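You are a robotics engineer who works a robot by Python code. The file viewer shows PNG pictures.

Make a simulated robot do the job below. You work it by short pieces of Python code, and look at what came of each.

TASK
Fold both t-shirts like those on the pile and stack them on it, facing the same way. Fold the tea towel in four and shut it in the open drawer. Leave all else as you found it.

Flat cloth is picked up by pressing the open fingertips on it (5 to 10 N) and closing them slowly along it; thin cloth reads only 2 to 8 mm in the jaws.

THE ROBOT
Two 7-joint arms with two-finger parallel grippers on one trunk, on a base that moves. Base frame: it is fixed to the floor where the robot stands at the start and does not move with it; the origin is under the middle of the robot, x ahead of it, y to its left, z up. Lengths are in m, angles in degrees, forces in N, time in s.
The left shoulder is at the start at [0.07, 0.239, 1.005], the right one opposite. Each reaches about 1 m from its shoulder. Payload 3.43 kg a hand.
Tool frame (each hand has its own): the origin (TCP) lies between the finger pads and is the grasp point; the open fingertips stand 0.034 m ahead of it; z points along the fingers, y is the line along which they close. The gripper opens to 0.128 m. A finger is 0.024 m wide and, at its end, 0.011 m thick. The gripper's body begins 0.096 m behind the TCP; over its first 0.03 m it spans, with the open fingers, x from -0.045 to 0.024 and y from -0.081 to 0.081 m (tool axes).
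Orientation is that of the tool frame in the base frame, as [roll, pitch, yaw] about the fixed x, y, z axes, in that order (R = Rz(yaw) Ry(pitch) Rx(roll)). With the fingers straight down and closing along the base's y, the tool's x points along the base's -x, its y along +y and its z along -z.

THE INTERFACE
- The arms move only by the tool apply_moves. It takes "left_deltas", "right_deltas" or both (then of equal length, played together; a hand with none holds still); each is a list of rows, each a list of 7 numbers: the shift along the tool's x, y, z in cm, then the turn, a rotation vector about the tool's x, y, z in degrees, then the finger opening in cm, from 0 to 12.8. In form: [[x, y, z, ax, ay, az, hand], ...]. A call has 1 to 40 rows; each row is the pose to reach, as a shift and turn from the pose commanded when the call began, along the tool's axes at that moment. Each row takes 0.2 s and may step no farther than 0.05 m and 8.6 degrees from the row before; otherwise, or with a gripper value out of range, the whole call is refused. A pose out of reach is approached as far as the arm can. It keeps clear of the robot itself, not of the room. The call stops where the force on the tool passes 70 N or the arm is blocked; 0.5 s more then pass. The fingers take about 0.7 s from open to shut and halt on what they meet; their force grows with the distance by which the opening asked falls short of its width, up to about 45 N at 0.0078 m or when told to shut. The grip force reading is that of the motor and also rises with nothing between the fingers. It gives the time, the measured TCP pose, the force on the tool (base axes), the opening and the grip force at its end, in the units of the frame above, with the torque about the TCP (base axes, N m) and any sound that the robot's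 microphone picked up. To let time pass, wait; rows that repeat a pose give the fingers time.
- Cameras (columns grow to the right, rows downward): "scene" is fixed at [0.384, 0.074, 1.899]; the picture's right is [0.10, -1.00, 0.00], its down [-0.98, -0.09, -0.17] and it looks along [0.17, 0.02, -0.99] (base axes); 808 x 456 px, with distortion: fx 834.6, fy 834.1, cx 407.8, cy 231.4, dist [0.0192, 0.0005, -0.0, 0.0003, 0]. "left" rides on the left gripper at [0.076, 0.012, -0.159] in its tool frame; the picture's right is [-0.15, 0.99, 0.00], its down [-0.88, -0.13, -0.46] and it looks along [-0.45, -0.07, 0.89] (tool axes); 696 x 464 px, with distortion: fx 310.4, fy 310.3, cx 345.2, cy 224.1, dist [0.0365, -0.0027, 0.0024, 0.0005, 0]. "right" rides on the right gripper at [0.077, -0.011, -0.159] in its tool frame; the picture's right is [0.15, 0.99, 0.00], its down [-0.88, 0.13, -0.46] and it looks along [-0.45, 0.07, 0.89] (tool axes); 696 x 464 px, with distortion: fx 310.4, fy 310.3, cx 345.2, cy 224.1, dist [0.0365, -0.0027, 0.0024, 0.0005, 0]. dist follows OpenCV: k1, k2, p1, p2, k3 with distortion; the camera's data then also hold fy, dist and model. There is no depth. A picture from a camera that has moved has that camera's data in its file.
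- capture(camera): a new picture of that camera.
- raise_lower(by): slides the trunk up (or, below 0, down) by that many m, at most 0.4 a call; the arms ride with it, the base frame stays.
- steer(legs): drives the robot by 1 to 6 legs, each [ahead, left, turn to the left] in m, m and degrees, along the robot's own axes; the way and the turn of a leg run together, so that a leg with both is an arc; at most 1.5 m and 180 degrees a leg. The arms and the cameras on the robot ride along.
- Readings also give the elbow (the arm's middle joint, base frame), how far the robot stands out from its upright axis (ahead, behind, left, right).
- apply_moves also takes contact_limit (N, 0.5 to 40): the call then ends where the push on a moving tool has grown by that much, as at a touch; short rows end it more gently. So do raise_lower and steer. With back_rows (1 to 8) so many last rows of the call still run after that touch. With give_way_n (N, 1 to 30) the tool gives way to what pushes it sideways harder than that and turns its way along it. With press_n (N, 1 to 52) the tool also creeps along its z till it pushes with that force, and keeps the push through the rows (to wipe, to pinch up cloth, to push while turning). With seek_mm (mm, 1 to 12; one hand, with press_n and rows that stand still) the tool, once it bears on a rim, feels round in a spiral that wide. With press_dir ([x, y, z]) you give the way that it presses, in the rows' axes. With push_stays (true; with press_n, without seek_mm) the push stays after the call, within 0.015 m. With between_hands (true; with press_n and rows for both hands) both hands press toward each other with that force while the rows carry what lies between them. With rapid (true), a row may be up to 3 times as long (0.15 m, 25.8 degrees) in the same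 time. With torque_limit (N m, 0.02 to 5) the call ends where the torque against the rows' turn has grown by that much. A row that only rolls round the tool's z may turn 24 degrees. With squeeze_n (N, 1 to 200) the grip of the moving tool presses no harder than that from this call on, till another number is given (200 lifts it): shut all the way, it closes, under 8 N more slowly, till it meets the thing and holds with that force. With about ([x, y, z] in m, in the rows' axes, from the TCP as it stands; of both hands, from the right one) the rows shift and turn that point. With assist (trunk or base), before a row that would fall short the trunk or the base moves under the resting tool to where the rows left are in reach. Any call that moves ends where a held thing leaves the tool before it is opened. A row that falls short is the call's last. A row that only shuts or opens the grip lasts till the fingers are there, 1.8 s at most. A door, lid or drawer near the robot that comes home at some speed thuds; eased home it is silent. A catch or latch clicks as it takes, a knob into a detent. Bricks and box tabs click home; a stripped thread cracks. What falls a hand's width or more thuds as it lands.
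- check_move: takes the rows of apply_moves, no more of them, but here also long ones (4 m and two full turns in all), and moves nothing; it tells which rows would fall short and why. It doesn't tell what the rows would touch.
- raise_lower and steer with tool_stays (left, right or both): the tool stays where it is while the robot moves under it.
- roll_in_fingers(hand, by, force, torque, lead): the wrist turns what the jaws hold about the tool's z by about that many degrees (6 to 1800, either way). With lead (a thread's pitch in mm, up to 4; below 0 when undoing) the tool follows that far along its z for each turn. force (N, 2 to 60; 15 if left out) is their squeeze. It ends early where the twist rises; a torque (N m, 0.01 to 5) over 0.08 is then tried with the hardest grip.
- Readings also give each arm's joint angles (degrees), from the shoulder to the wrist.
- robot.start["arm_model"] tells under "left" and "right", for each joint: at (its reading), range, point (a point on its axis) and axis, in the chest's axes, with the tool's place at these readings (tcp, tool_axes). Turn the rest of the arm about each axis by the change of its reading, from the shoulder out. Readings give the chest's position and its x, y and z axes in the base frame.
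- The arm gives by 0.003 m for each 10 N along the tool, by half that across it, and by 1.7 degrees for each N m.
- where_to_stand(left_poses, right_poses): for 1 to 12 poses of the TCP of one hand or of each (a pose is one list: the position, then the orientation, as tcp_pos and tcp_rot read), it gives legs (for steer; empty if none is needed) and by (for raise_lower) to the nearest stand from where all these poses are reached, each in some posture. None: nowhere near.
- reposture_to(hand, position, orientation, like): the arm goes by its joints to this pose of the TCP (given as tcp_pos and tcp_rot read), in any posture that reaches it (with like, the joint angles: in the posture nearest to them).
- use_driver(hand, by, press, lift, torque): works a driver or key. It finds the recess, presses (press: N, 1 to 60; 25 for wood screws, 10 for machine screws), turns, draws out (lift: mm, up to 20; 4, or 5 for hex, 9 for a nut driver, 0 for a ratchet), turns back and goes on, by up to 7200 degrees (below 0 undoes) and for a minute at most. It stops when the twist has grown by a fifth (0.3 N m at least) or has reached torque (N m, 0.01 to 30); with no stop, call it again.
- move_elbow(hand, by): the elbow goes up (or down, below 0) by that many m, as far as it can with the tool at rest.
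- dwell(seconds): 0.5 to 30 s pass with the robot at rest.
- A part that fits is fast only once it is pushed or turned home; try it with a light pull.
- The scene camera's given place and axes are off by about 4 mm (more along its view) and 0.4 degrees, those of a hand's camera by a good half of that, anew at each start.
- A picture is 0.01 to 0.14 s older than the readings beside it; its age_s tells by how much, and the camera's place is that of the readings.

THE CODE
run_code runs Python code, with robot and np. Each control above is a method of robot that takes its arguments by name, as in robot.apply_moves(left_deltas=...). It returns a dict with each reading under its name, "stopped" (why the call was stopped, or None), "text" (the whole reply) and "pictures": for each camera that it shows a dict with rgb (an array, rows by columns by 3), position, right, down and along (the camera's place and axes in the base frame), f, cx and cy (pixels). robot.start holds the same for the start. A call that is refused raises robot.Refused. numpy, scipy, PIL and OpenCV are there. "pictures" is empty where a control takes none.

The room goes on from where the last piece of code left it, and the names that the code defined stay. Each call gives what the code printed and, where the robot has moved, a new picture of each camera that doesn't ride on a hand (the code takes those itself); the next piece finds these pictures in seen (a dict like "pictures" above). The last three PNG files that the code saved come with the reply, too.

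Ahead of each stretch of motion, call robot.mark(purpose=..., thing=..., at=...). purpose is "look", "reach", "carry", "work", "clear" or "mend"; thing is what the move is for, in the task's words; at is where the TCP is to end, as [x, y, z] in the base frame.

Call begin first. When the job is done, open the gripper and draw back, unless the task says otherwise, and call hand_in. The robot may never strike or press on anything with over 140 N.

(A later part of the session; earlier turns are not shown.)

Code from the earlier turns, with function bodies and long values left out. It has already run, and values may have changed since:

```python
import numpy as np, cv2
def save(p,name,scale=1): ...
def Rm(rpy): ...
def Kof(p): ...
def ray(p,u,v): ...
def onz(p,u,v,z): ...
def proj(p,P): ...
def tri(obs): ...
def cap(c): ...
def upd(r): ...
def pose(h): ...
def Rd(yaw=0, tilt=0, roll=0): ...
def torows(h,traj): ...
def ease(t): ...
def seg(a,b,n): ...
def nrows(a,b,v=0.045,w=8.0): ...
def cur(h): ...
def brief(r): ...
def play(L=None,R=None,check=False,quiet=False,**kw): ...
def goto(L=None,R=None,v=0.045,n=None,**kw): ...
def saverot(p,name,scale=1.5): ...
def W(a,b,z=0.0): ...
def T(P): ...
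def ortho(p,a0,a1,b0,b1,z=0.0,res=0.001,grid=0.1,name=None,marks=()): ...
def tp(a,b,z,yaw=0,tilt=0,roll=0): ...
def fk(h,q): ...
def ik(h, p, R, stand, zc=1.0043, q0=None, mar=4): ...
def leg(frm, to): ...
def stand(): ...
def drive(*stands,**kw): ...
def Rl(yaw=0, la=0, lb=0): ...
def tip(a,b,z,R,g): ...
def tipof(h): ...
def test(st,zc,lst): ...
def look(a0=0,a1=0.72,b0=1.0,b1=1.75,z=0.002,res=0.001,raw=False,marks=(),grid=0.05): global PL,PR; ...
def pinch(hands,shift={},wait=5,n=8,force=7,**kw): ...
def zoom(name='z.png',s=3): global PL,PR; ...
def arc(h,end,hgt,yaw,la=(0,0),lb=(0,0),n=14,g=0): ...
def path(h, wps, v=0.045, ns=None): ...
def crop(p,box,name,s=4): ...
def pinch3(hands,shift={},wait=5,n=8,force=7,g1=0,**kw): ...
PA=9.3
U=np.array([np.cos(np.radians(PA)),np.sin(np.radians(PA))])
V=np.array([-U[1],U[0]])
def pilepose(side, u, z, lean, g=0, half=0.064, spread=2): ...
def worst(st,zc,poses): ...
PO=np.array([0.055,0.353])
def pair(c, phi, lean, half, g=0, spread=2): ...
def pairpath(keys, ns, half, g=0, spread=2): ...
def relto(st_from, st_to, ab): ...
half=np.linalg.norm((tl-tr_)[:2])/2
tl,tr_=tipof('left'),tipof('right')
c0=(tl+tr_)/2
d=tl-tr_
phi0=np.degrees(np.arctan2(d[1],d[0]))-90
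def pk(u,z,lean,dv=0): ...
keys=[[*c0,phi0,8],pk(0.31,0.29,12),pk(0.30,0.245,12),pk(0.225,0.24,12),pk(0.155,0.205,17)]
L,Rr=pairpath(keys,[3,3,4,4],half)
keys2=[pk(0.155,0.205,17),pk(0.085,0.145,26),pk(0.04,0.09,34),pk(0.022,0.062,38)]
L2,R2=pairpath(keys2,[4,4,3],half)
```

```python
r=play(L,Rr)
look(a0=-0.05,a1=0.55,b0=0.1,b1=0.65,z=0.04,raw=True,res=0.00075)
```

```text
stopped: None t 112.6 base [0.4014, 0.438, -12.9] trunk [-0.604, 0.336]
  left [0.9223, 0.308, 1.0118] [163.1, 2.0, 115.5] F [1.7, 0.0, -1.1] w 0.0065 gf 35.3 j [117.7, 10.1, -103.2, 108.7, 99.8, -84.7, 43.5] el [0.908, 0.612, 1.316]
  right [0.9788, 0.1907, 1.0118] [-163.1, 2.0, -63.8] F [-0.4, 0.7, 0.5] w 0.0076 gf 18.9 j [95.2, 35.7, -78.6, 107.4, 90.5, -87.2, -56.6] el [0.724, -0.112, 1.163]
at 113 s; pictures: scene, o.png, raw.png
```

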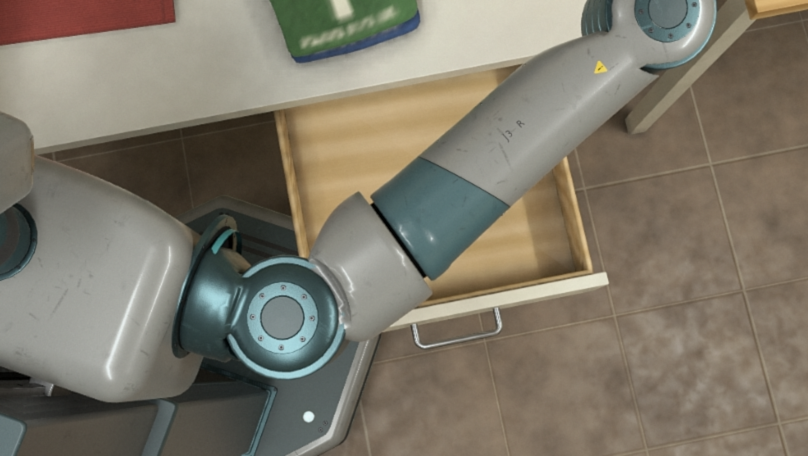

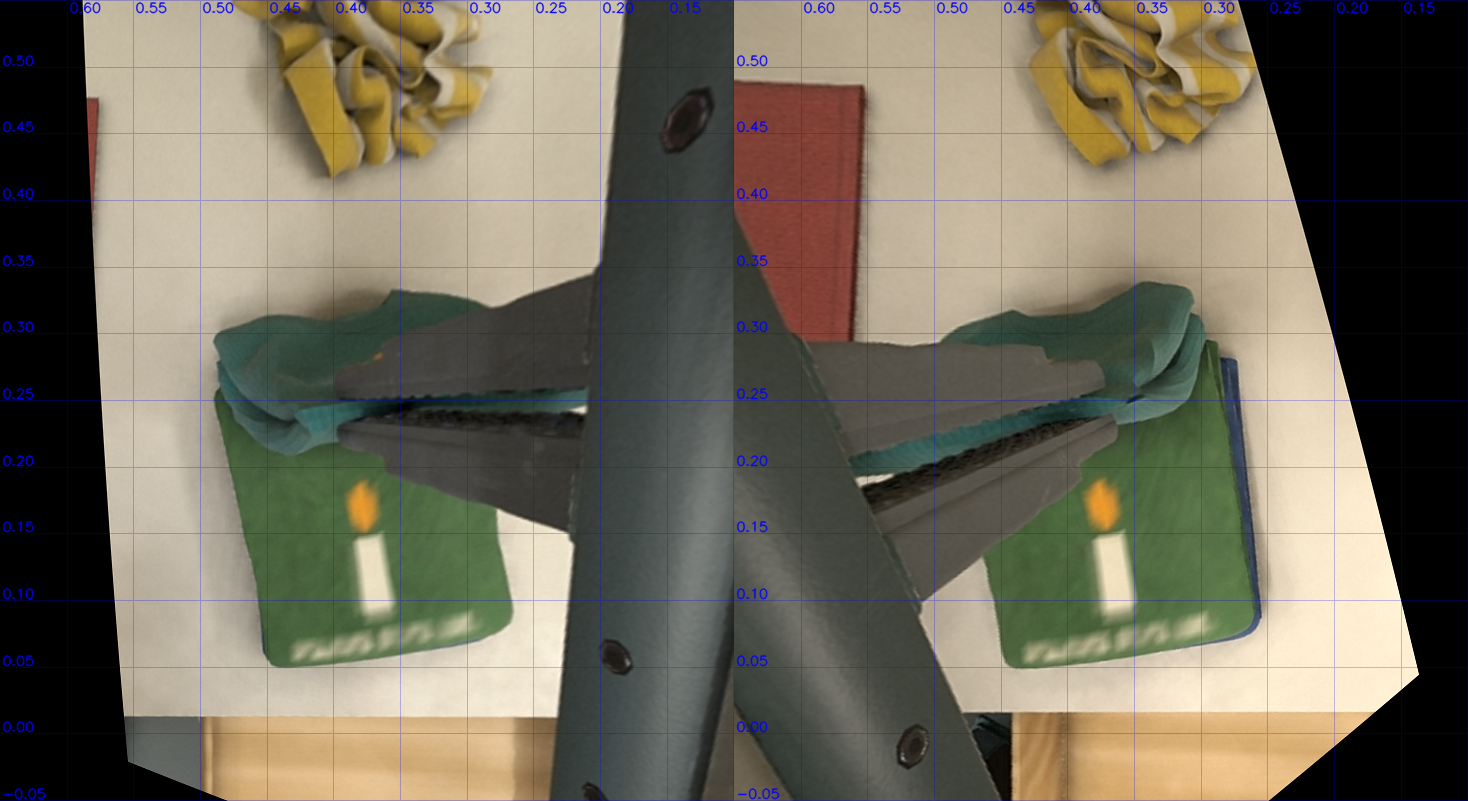

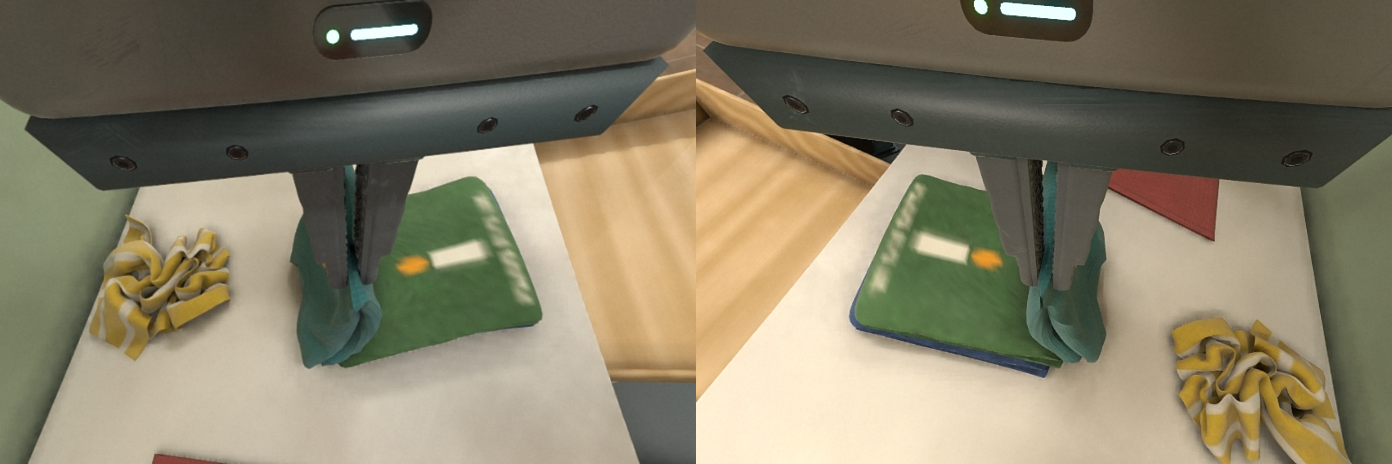

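```python
r=play(L2,R2)
look(a0=-0.05,a1=0.55,b0=0.1,b1=0.65,z=0.06,raw=True,res=0.00075)
```

```text
stopped: None t 117.6 base [0.4014, 0.438, -12.9] trunk [-0.604, 0.336]
  left [0.7926, 0.2456, 0.864] [141.7, 2.0, 115.3] F [3.8, 0.8, 0.6] w 0.0067 gf 36.2 j [109.2, -20.8, -113.8, 112.4, 86.3, -92.5, 79.4] el [0.849, 0.395, 1.239]
  right [0.8504, 0.1293, 0.8634] [-142.1, 2.0, -63.5] F [-0.5, 0.3, 3.4] w 0.0076 gf 19.1 j [69.7, 64.2, -80.6, 139.9, 54.7, -59.7, -48.0] el [0.534, -0.22, 1.054]
at 118 s; pictures: scene, o.png, raw.png
```

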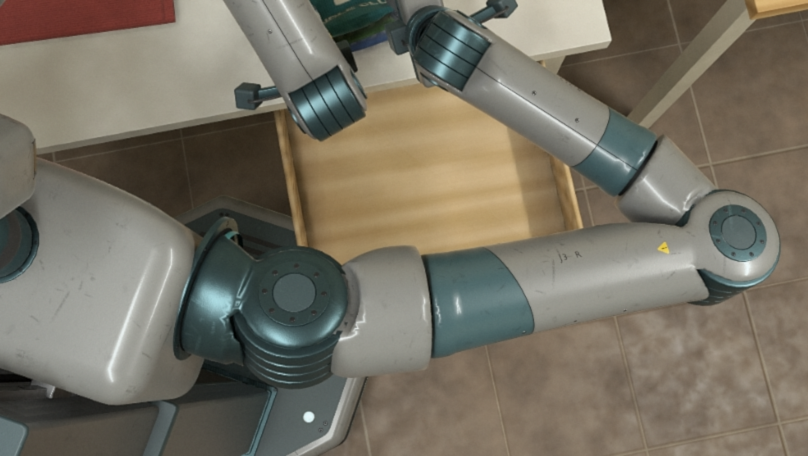

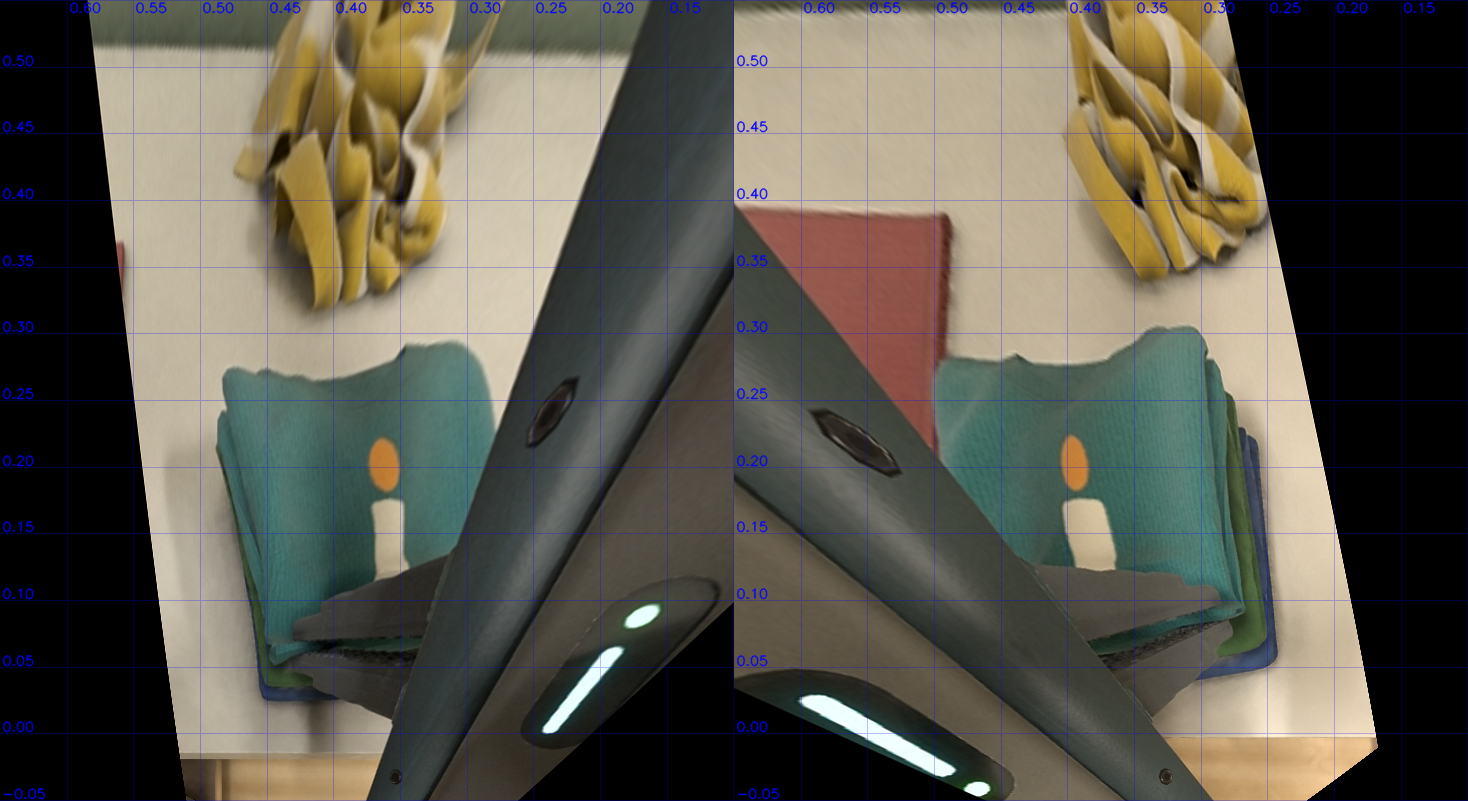

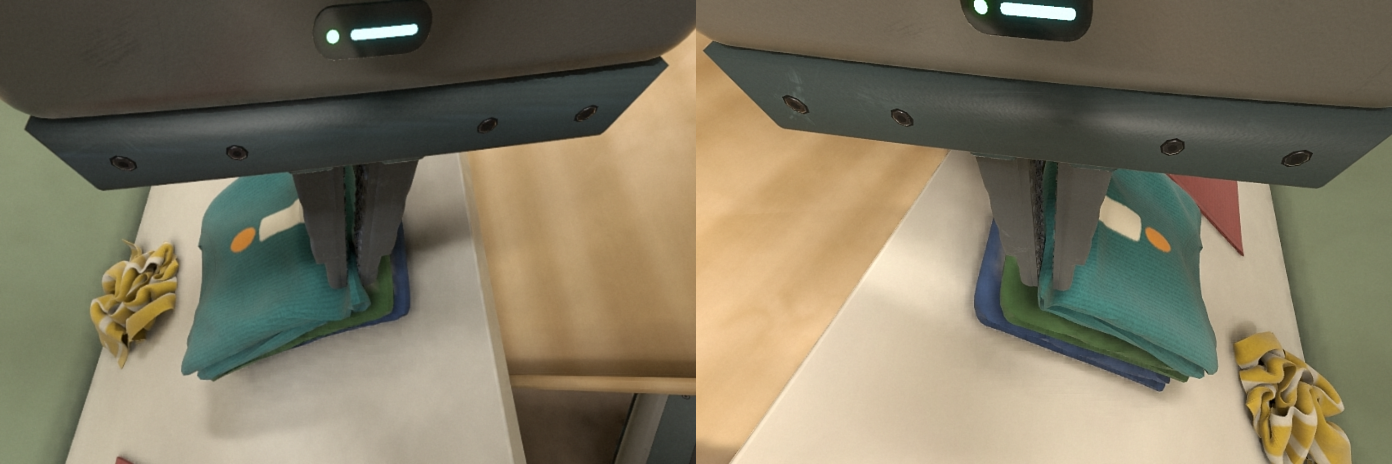

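```python
L,Rr=pairpath([pk(0.022,0.062,38),pk(0.012,0.069,33),pk(0.001,0.066,31)],[2,3],half)
c=play(L,Rr,check=True)
if 'every row' in c['text']:
    r=play(L,Rr)
    look(a0=-0.05,a1=0.55,b0=0.1,b1=0.65,z=0.06,raw=True,res=0.00075)
```

```text
every row is in reach
stopped: None t 121.5 base [0.4014, 0.438, -12.9] trunk [-0.604, 0.336]
  left [0.7781, 0.2392, 0.8702] [149.0, 1.7, 115.3] F [2.9, 0.3, 0.3] w 0.0065 gf 35.4 j [108.4, -17.7, -109.9, 113.3, 87.8, -89.8, 77.3] el [0.863, 0.414, 1.238]
  right [0.8335, 0.1213, 0.8699] [-148.6, 1.9, -63.7] F [0.0, 1.3, 1.5] w 0.0076 gf 18.5 j [73.6, 64.0, -80.6, 140.3, 62.9, -66.1, -49.6] el [0.54, -0.22, 1.067]
at 122 s; pictures: scene, o.png, raw.png
```

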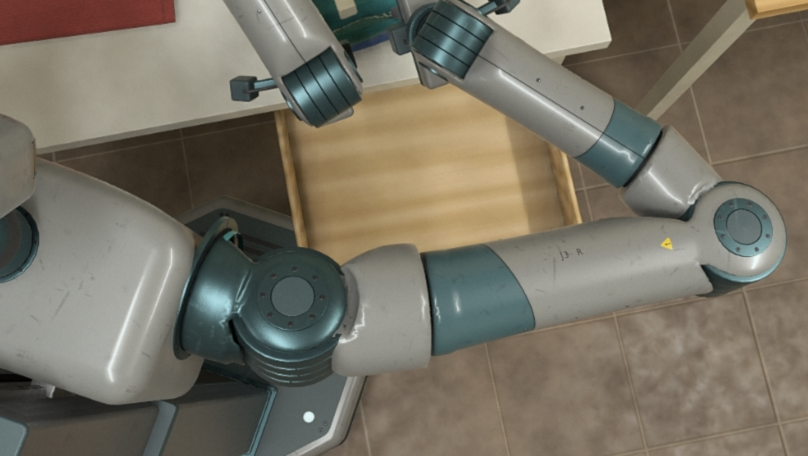

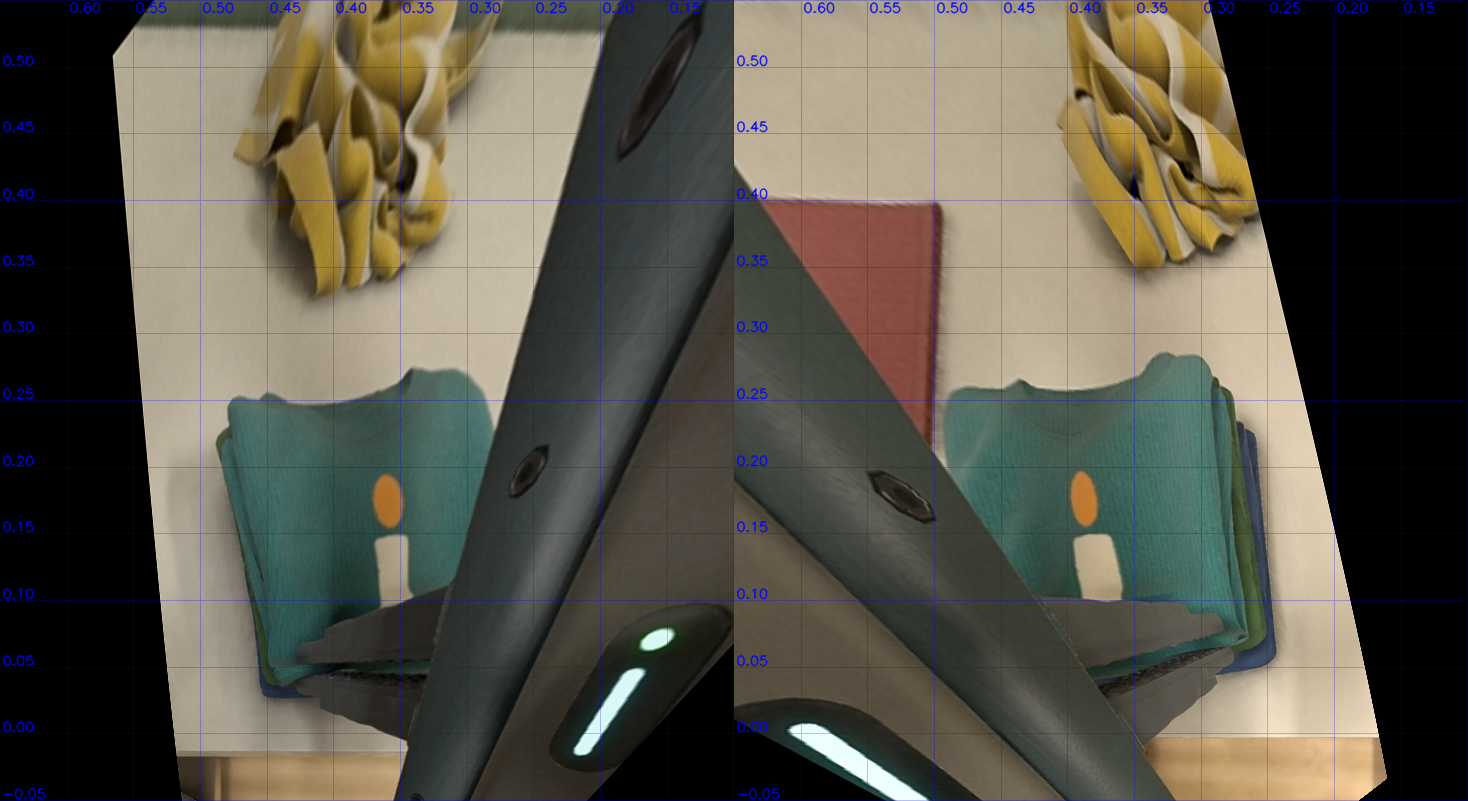

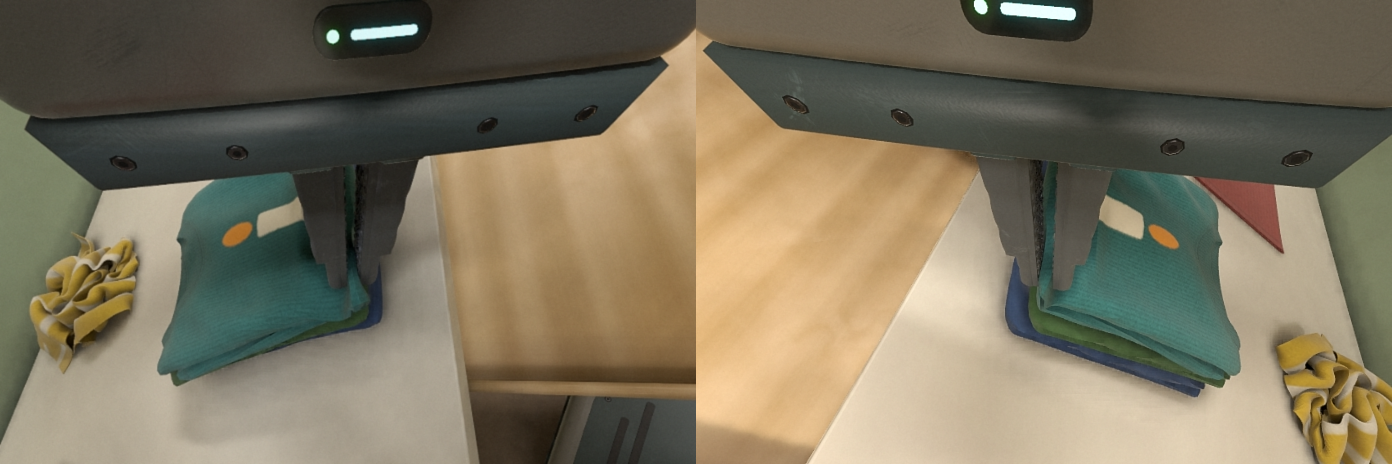

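```python
robot.mark(purpose="clear",thing="teal t-shirt on the pile",at=list(map(float,W(0.15,0.50,0.28))))
def pairs(lst,half):
    L=[];R=[]
    for k,g in lst:
        l,r_=pair(k[:3],k[3],k[4],half,g); L.append(l); R.append(r_)
    return L,R
wl,wr=pairs([(pk(-0.001,0.067,31),2.6),(pk(-0.028,0.082,22),3.0),(pk(-0.03,0.14,10),3.8)],half)
L=path('left',wl+[tip(0.16,0.50,0.25,Rl(-85,0,0),3.8)],ns=[3,3,2,6]); Rr=path('right',wr+[tip(0.18,0.27,0.25,Rl(85,0,0),3.8)],ns=[3,3,2,6])
c=play(L,Rr,check=True)
if 'every row' in c['text']:
    r=play(L,Rr)
    look(a0=-0.05,a1=0.55,b0=0.1,b1=0.65,z=0.06,raw=True,res=0.00075)
```

```text
every row is in reach
stopped: None t 124.9 base [0.4014, 0.4381, -12.9] trunk [-0.604, 0.336]
  left [0.8792, 0.3587, 1.059] [-179.9, 0.0, 111.4] F [-0.3, 0.3, -0.4] w 0.0376 gf 0.0 j [110.7, 21.7, -86.8, 112.1, 111.7, -92.5, 35.8] el [0.928, 0.694, 1.27]
  right [0.964, 0.1437, 1.0595] [179.7, 0.0, -78.5] F [-0.7, -0.3, 0.1] w 0.0376 gf 0.1 j [104.9, 32.3, -85.1, 94.7, 103.8, -101.7, -50.1] el [0.73, -0.091, 1.224]
at 125 s; pictures: scene, o.png, raw.png
```

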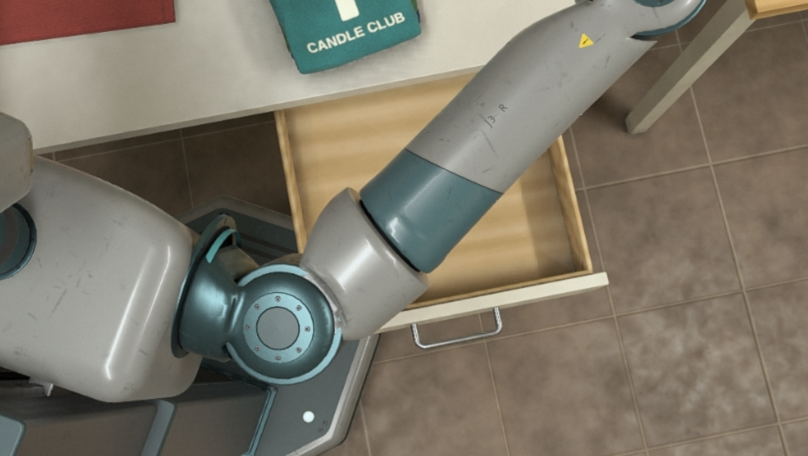

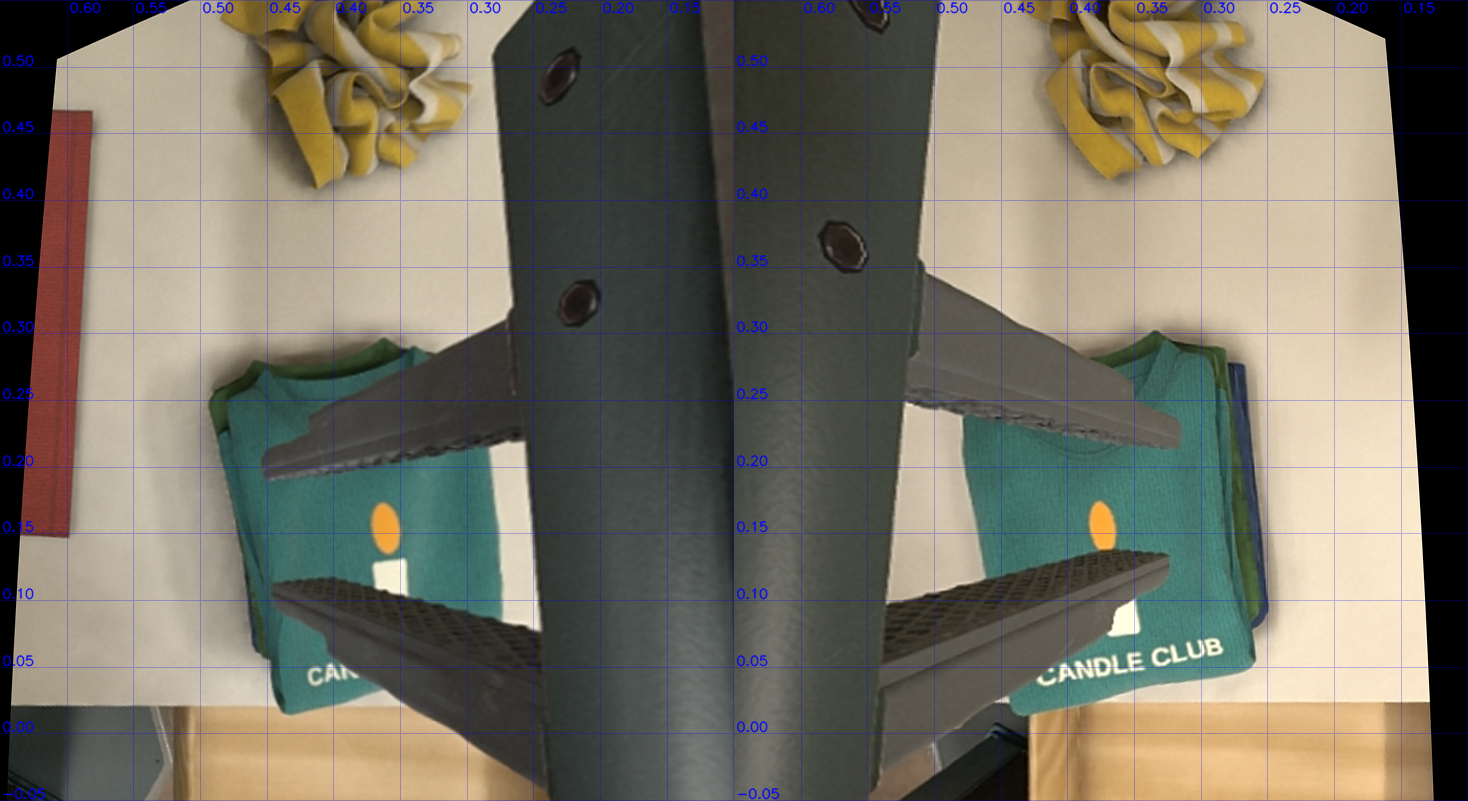

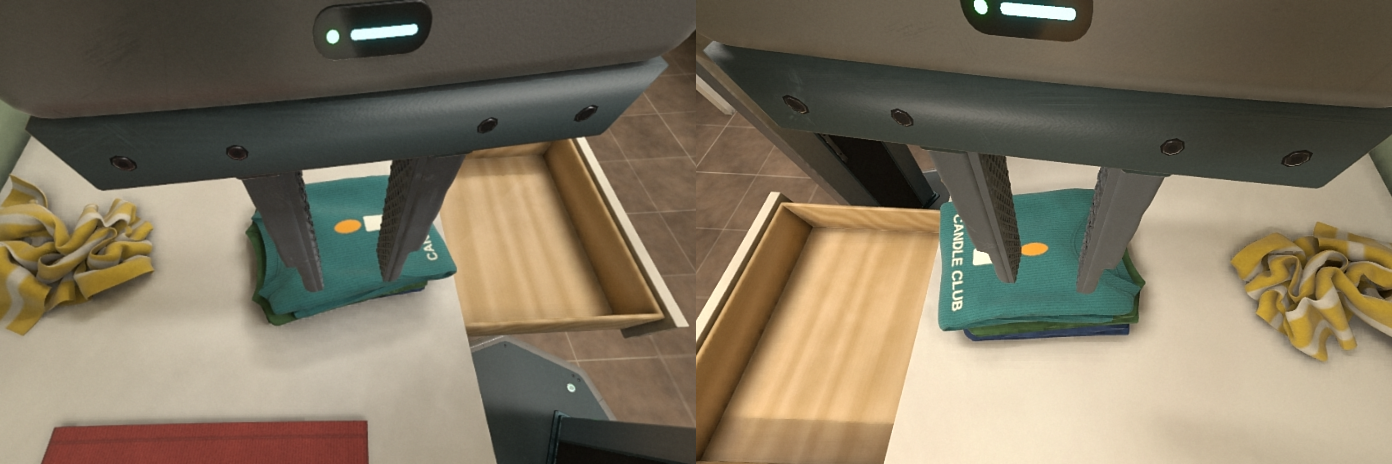

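```python
robot.mark(purpose="reach",thing="red t-shirt",at=list(map(float,W(0.256,1.045,0.05))))
r=drive((-0.27,0.85,0))
print(tipof('left'),tipof('right'))
Lt=tip(0.256,1.045,0.09,Rl(-93),3.8); Rt=tip(0.234,0.61,0.09,Rl(87),3.8)
c=goto(Lt,Rt,check=True)
if 'every row' in c['text']:
    r=goto(Lt,Rt)
    look(a0=0.0,a1=0.6,b0=0.5,b1=1.2,z=0.007,raw=True,res=0.001,marks=[(0.256,1.045),(0.234,0.61)])
```

```text
stopped: None t 127.2 base [0.3693, 0.5703, 16.3] trunk [-0.604, 0.336]
  left [0.8231, 0.7343, 1.0584] [-180.0, 0.0, 140.7] F [-0.6, 0.0, -0.6] w 0.0376 gf 0.0 j [110.7, 21.7, -86.9, 112.1, 111.7, -92.5, 35.9] el [0.703, 1.05, 1.27]
  right [1.002, 0.5881, 1.0591] [179.8, -0.1, -49.3] F [-0.3, -0.4, 0.3] w 0.0376 gf 0.1 j [104.8, 32.4, -85.1, 94.9, 103.6, -101.6, -50.0] el [0.9129, 0.268, 1.223]
stand [-0.268   0.8488 -0.25  ]
[0.2137 0.8768 0.2494] [0.3435 0.6855 0.2501]
every row is in reach
stopped: None t 129.9 base [0.3693, 0.5703, 16.3] trunk [-0.604, 0.336]
  left [0.8161, 0.9067, 0.8993] [-179.9, 0.0, 103.4] F [0.2, 0.2, -0.1] w 0.0376 gf 0.1 j [93.7, 44.4, -92.5, 119.4, 92.2, -88.7, -17.9] el [0.61, 1.177, 1.144]
  right [0.9187, 0.4838, 0.8986] [180.0, -0.1, -76.5] F [0.0, -0.9, 0.4] w 0.0376 gf 0.0 j [92.9, 50.3, -91.5, 123.4, 91.7, -89.6, -14.2] el [0.878, 0.147, 1.138]
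at 130 s; pictures: scene, o.png, raw.png
```

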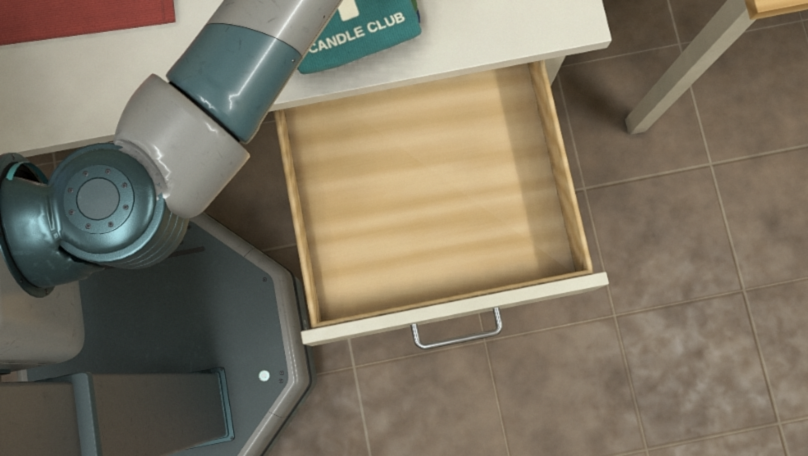

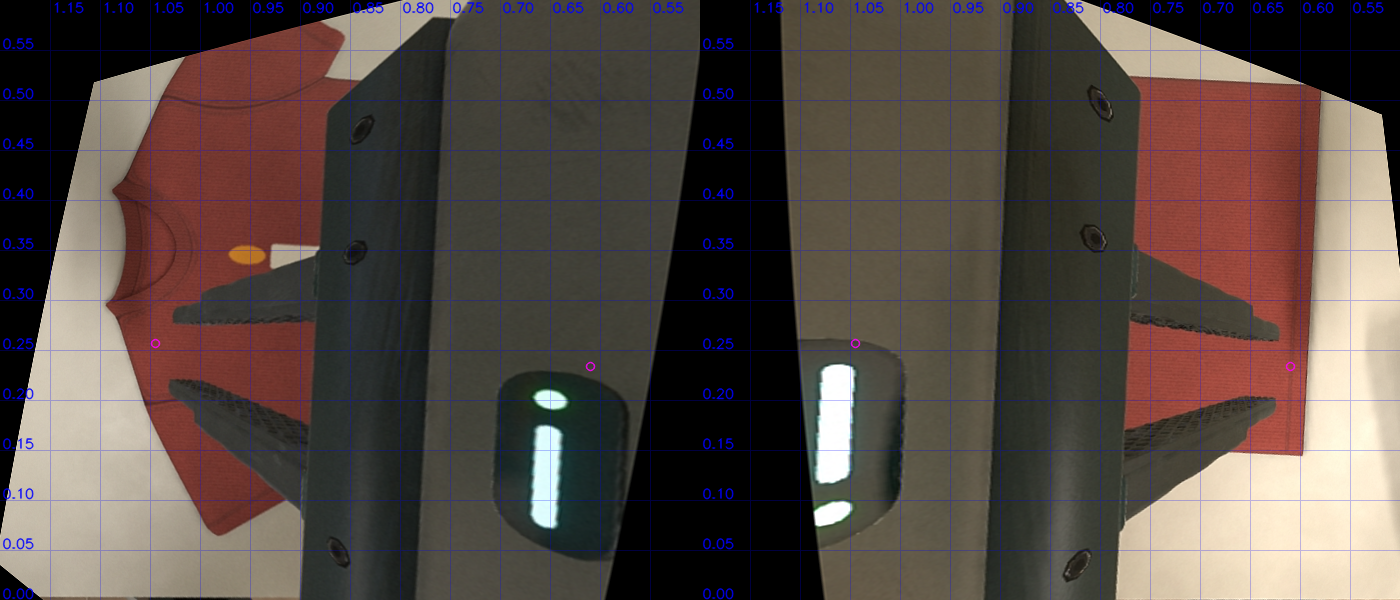

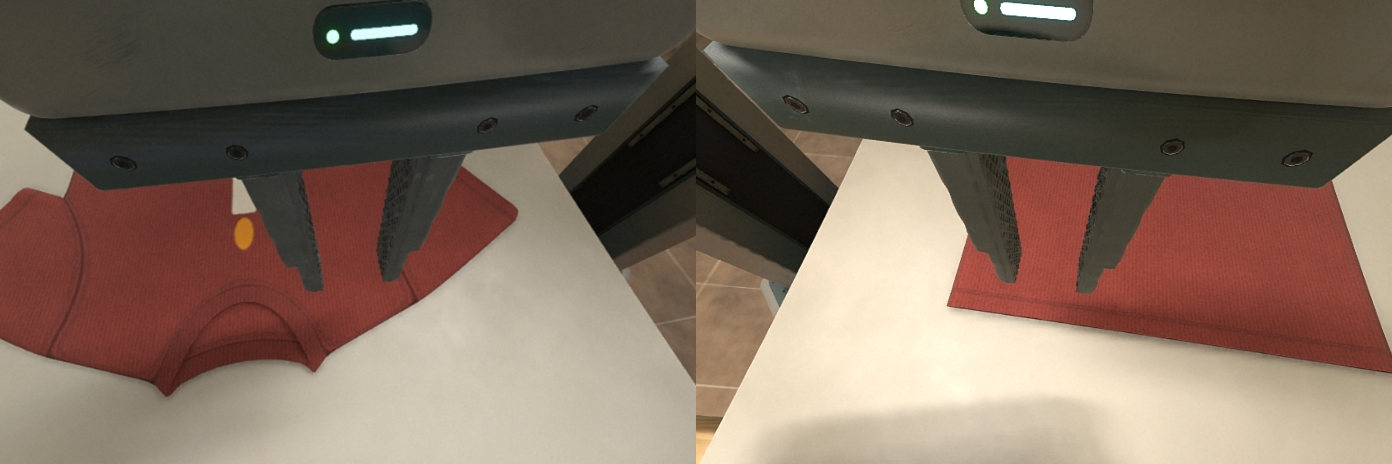

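```python
r=goto(tip(0.254,1.047,0.010,Rl(-93),3.8),tip(0.234,0.613,0.010,Rl(87),3.8),n=4,quiet=True)
r=pinch(['left','right'],{},wait=4,n=9)
zoom()
tl,tr_=tipof('left'),tipof('right'); c0=(tl+tr_)/2; d=tl-tr_; phi0=np.degrees(np.arctan2(d[1],d[0]))-90; half=np.linalg.norm(d[:2])/2; print(c0,phi0,half)
keys=[[*c0,phi0,0],[c0[0],c0[1],0.10,phi0,0],[0.17,0.85,0.28,-1,0],[0.045,0.875,0.385,0,0]]
L,Rr=pairpath(keys,[4,6,7],half,spread=0)
keys2=[keys[-1],[0.11,0.875,0.335,0,0],[0.25,0.875,0.235,0,-3],[0.37,0.875,0.11,0,-10],[0.43,0.875,0.024,0,-16]]
L2,R2=pairpath(keys2,[4,6,6,5],half,spread=0)
play(L+L2,Rr+R2,check=True)
```

```text
stopped: None t 136.3 base [0.3693, 0.5703, 16.3] trunk [-0.604, 0.336]
  left [0.8137, 0.9086, 0.8163] [179.9, 0.2, 103.8] F [-0.9, 0.3, 7.8] w 0.0034 gf 44.8 j [86.6, 44.3, -97.0, 118.7, 83.1, -82.7, -17.4] el [0.609, 1.177, 1.099]
  right [0.917, 0.4879, 0.8165] [-179.7, 0.0, -76.4] F [-0.4, 1.3, 7.0] w 0.0036 gf 45.2 j [85.5, 49.3, -96.0, 122.5, 82.1, -83.6, -13.6] el [0.88, 0.153, 1.096]
left tip [0.2544 1.0464 0.0073]
right tip [0.2337 0.6138 0.0075]
[0.244  0.8301 0.0074] -2.7386453199157046 0.21653932283914276
every row is in reach
at 136 s; pictures: scene, z.png
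```

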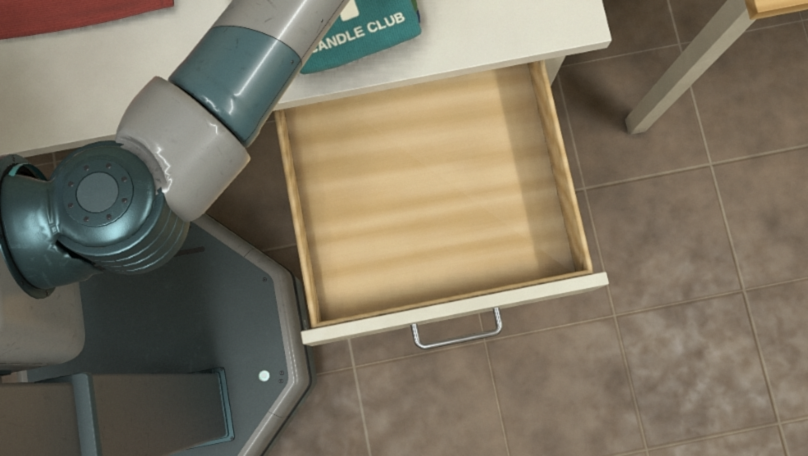

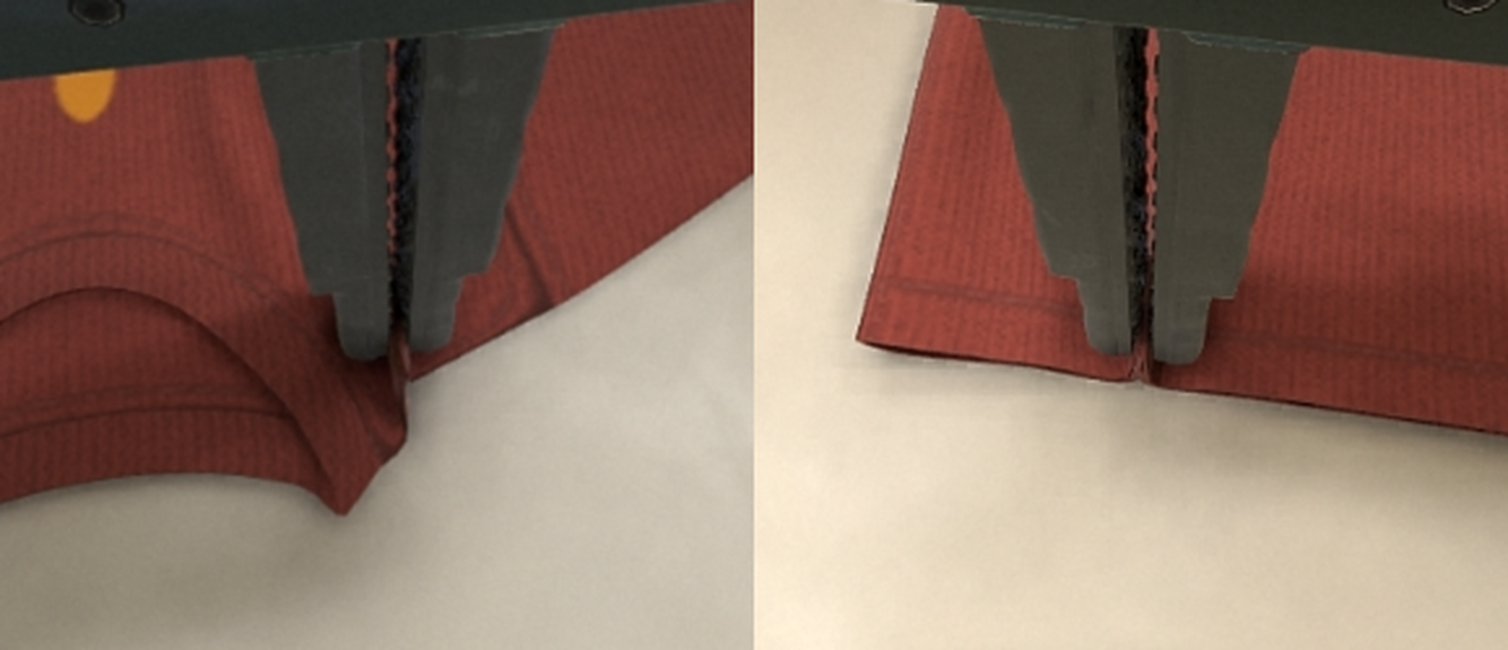

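```python
half=0.219
robot.mark(purpose="work",thing="red t-shirt, turn over and fold first side",at=list(map(float,W(0.44,1.094,0.057))))
L,Rr=pairpath(keys,[4,6,7],half,spread=0)
r=play(L,Rr)
look(a0=-0.1,a1=0.6,b0=0.5,b1=1.2,z=0.007,raw=True,res=0.001)
```

```text
stopped: None t 141.0 base [0.3693, 0.5703, 16.3] trunk [-0.604, 0.336]
  left [0.5997, 0.8943, 1.19] [-179.8, -0.2, 106.3] F [0.3, -1.3, -1.0] w 0.0034 gf 45.1 j [129.4, 53.0, -74.1, 131.2, 141.0, -106.1, -0.5] el [0.485, 1.189, 1.311]
  right [0.7271, 0.4742, 1.1926] [179.6, 0.2, -73.6] F [-0.8, 1.1, 0.1] w 0.0036 gf 44.8 j [128.1, 44.4, -73.1, 129.7, 140.3, -102.0, 5.2] el [0.824, 0.164, 1.334]
at 141 s; pictures: scene, o.png, raw.png
```

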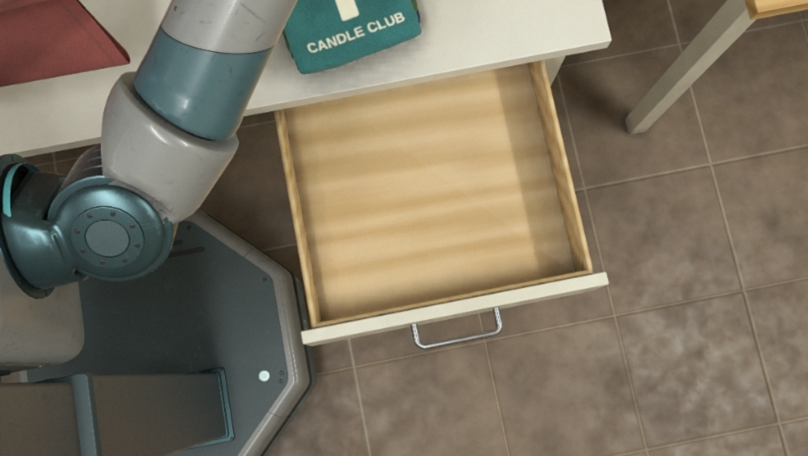

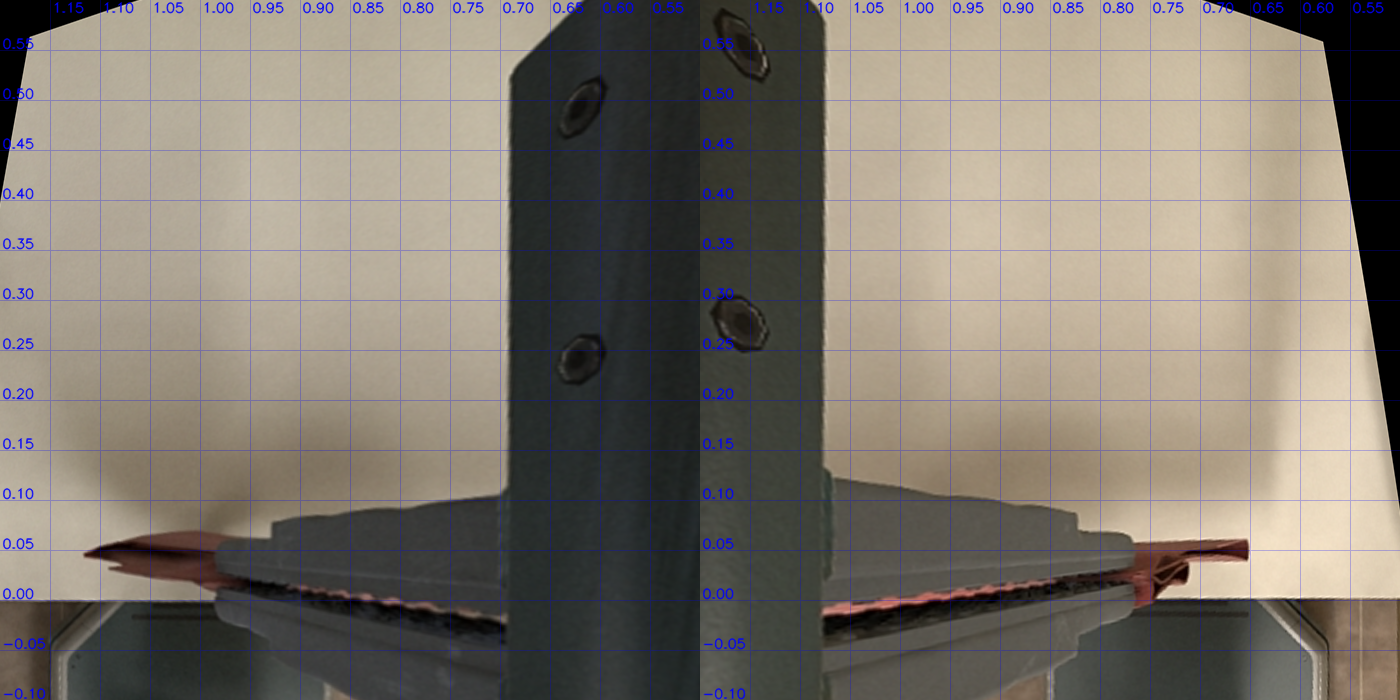

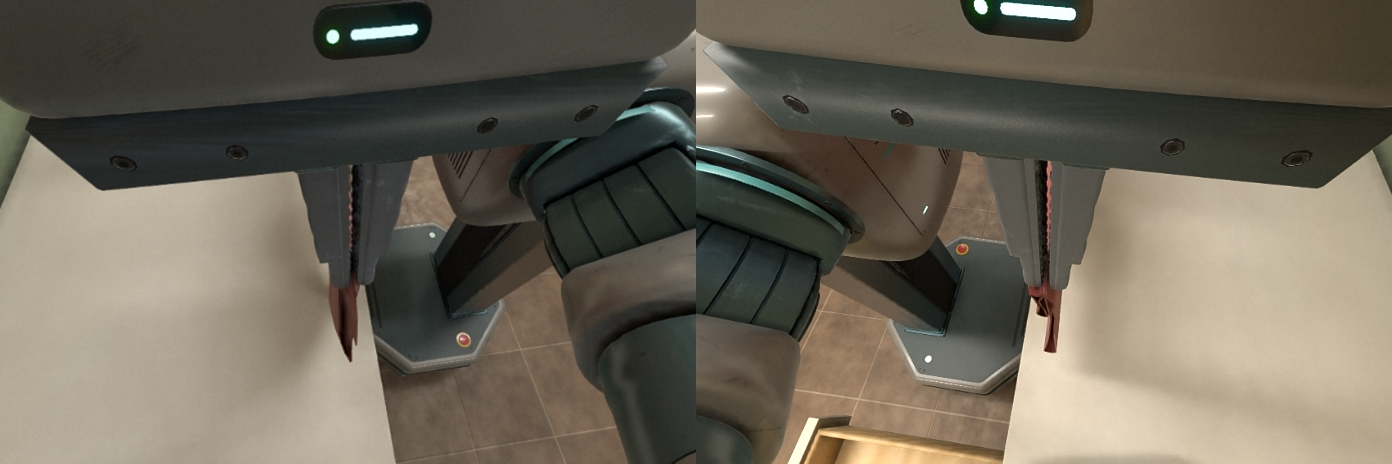

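```python
keys2=[keys[-1],[0.055,0.875,0.352,0,0],[0.125,0.875,0.328,0,0],[0.26,0.875,0.232,0,-4],[0.375,0.875,0.11,0,-11],[0.432,0.875,0.022,0,-17]]
L2,R2=pairpath(keys2,[2,3,6,6,5],half,spread=0)
r=play(L2,R2)
look(a0=0,a1=0.6,b0=0.55,b1=1.25,z=0.008,raw=True,res=0.001)
```

```text
stopped: None t 147.4 base [0.3693, 0.5703, 16.3] trunk [-0.604, 0.336]
  left [0.9804, 1.0084, 0.8319] [-163.3, 0.0, 106.4] F [-1.1, -1.6, 0.2] w 0.0034 gf 45.0 j [86.1, 26.2, -92.8, 57.8, 98.1, -98.3, -57.8] el [0.709, 1.084, 1.096]
  right [1.1044, 0.5876, 0.8303] [163.2, 0.2, -73.2] F [-0.6, 0.4, 0.5] w 0.0034 gf 45.1 j [85.8, 20.5, -92.4, 56.2, 98.7, -98.0, -54.5] el [0.933, 0.36, 1.093]
at 148 s; pictures: scene, o.png, raw.png
```

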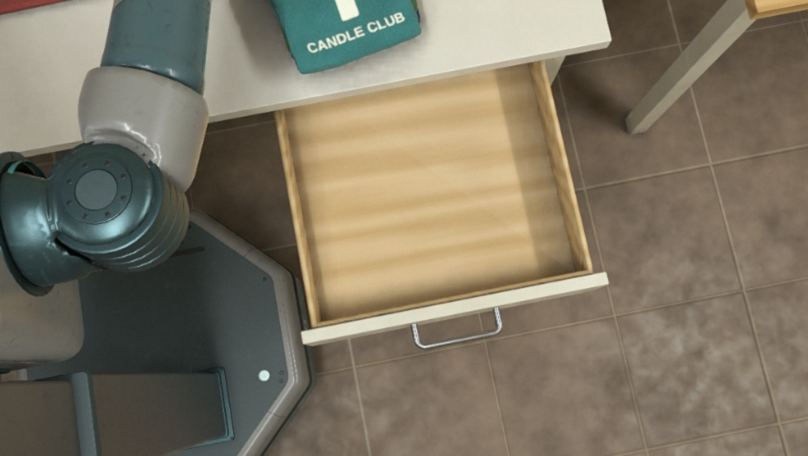

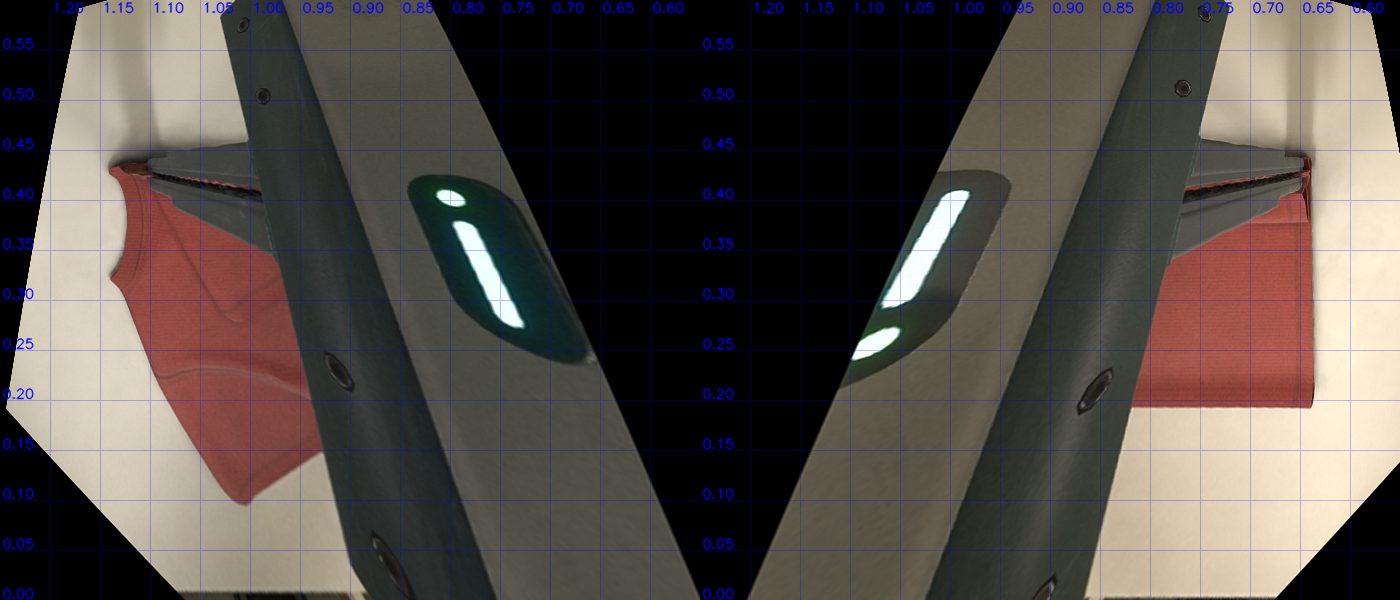

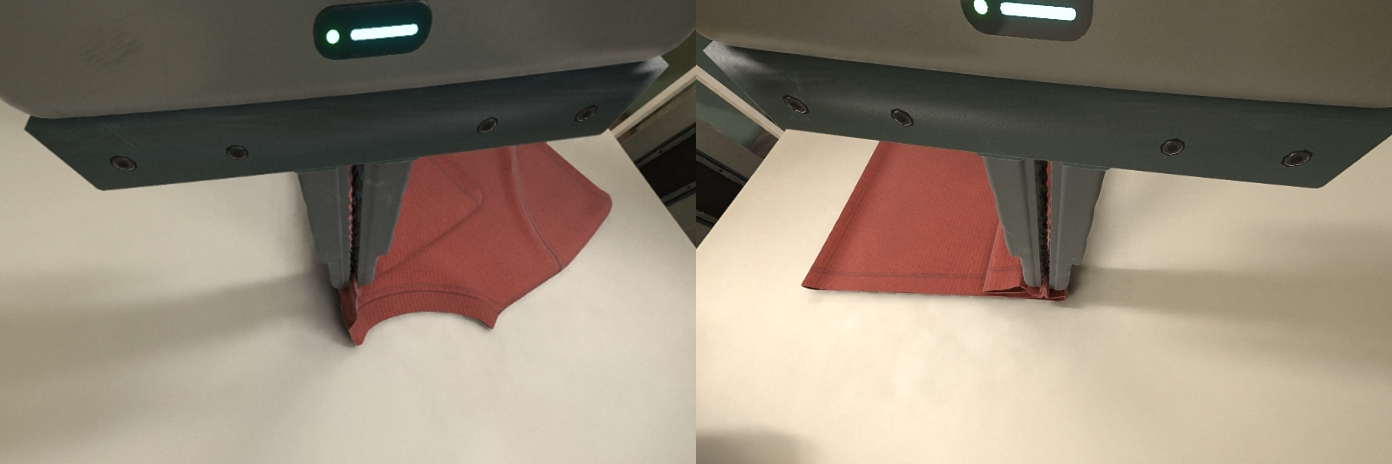

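```python
wl,wr=[],[]
for k,g in [([0.452,0.875,0.022,0,-17],0),([0.456,0.875,0.024,0,-17],2.2),([0.482,0.875,0.04,0,-10],2.6),([0.45,0.875,0.10,0,0],3.4)]:
    l,r_=pair(k[:3],k[3],k[4],half,g,0); wl.append(l); wr.append(r_)
L=path('left',wl+[tip(0.20,1.02,0.17,Rl(-90),3.4)],ns=[2,3,2,2,7]); Rr=path('right',wr+[tip(0.26,0.66,0.17,Rl(90),3.4)],ns=[2,3,2,2,7])
c=play(L,Rr,check=True)
if 'every row' in c['text']:
    robot.mark(purpose="clear",thing="red t-shirt",at=list(map(float,W(0.20,1.02,0.2))))
    r=play(L,Rr)
    look(a0=0,a1=0.6,b0=0.55,b1=1.25,z=0.008,raw=True,res=0.001)
```

```text
every row is in reach
stopped: None t 155.6 base [0.3693, 0.5703, 16.3] trunk [-0.604, 0.336]
  left [0.7708, 0.867, 0.9792] [-179.9, -0.1, 106.9] F [-0.3, 0.1, -0.5] w 0.0344 gf 0.3 j [102.5, 42.5, -88.7, 126.8, 103.1, -92.3, -4.6] el [0.614, 1.166, 1.197]
  right [0.9299, 0.5406, 0.9793] [179.7, -0.2, -73.8] F [-0.3, -0.3, 0.5] w 0.034 gf 0.1 j [100.9, 41.5, -88.8, 115.8, 101.1, -94.2, -15.2] el [0.9, 0.204, 1.188]
at 156 s; pictures: scene, o.png, raw.png
```

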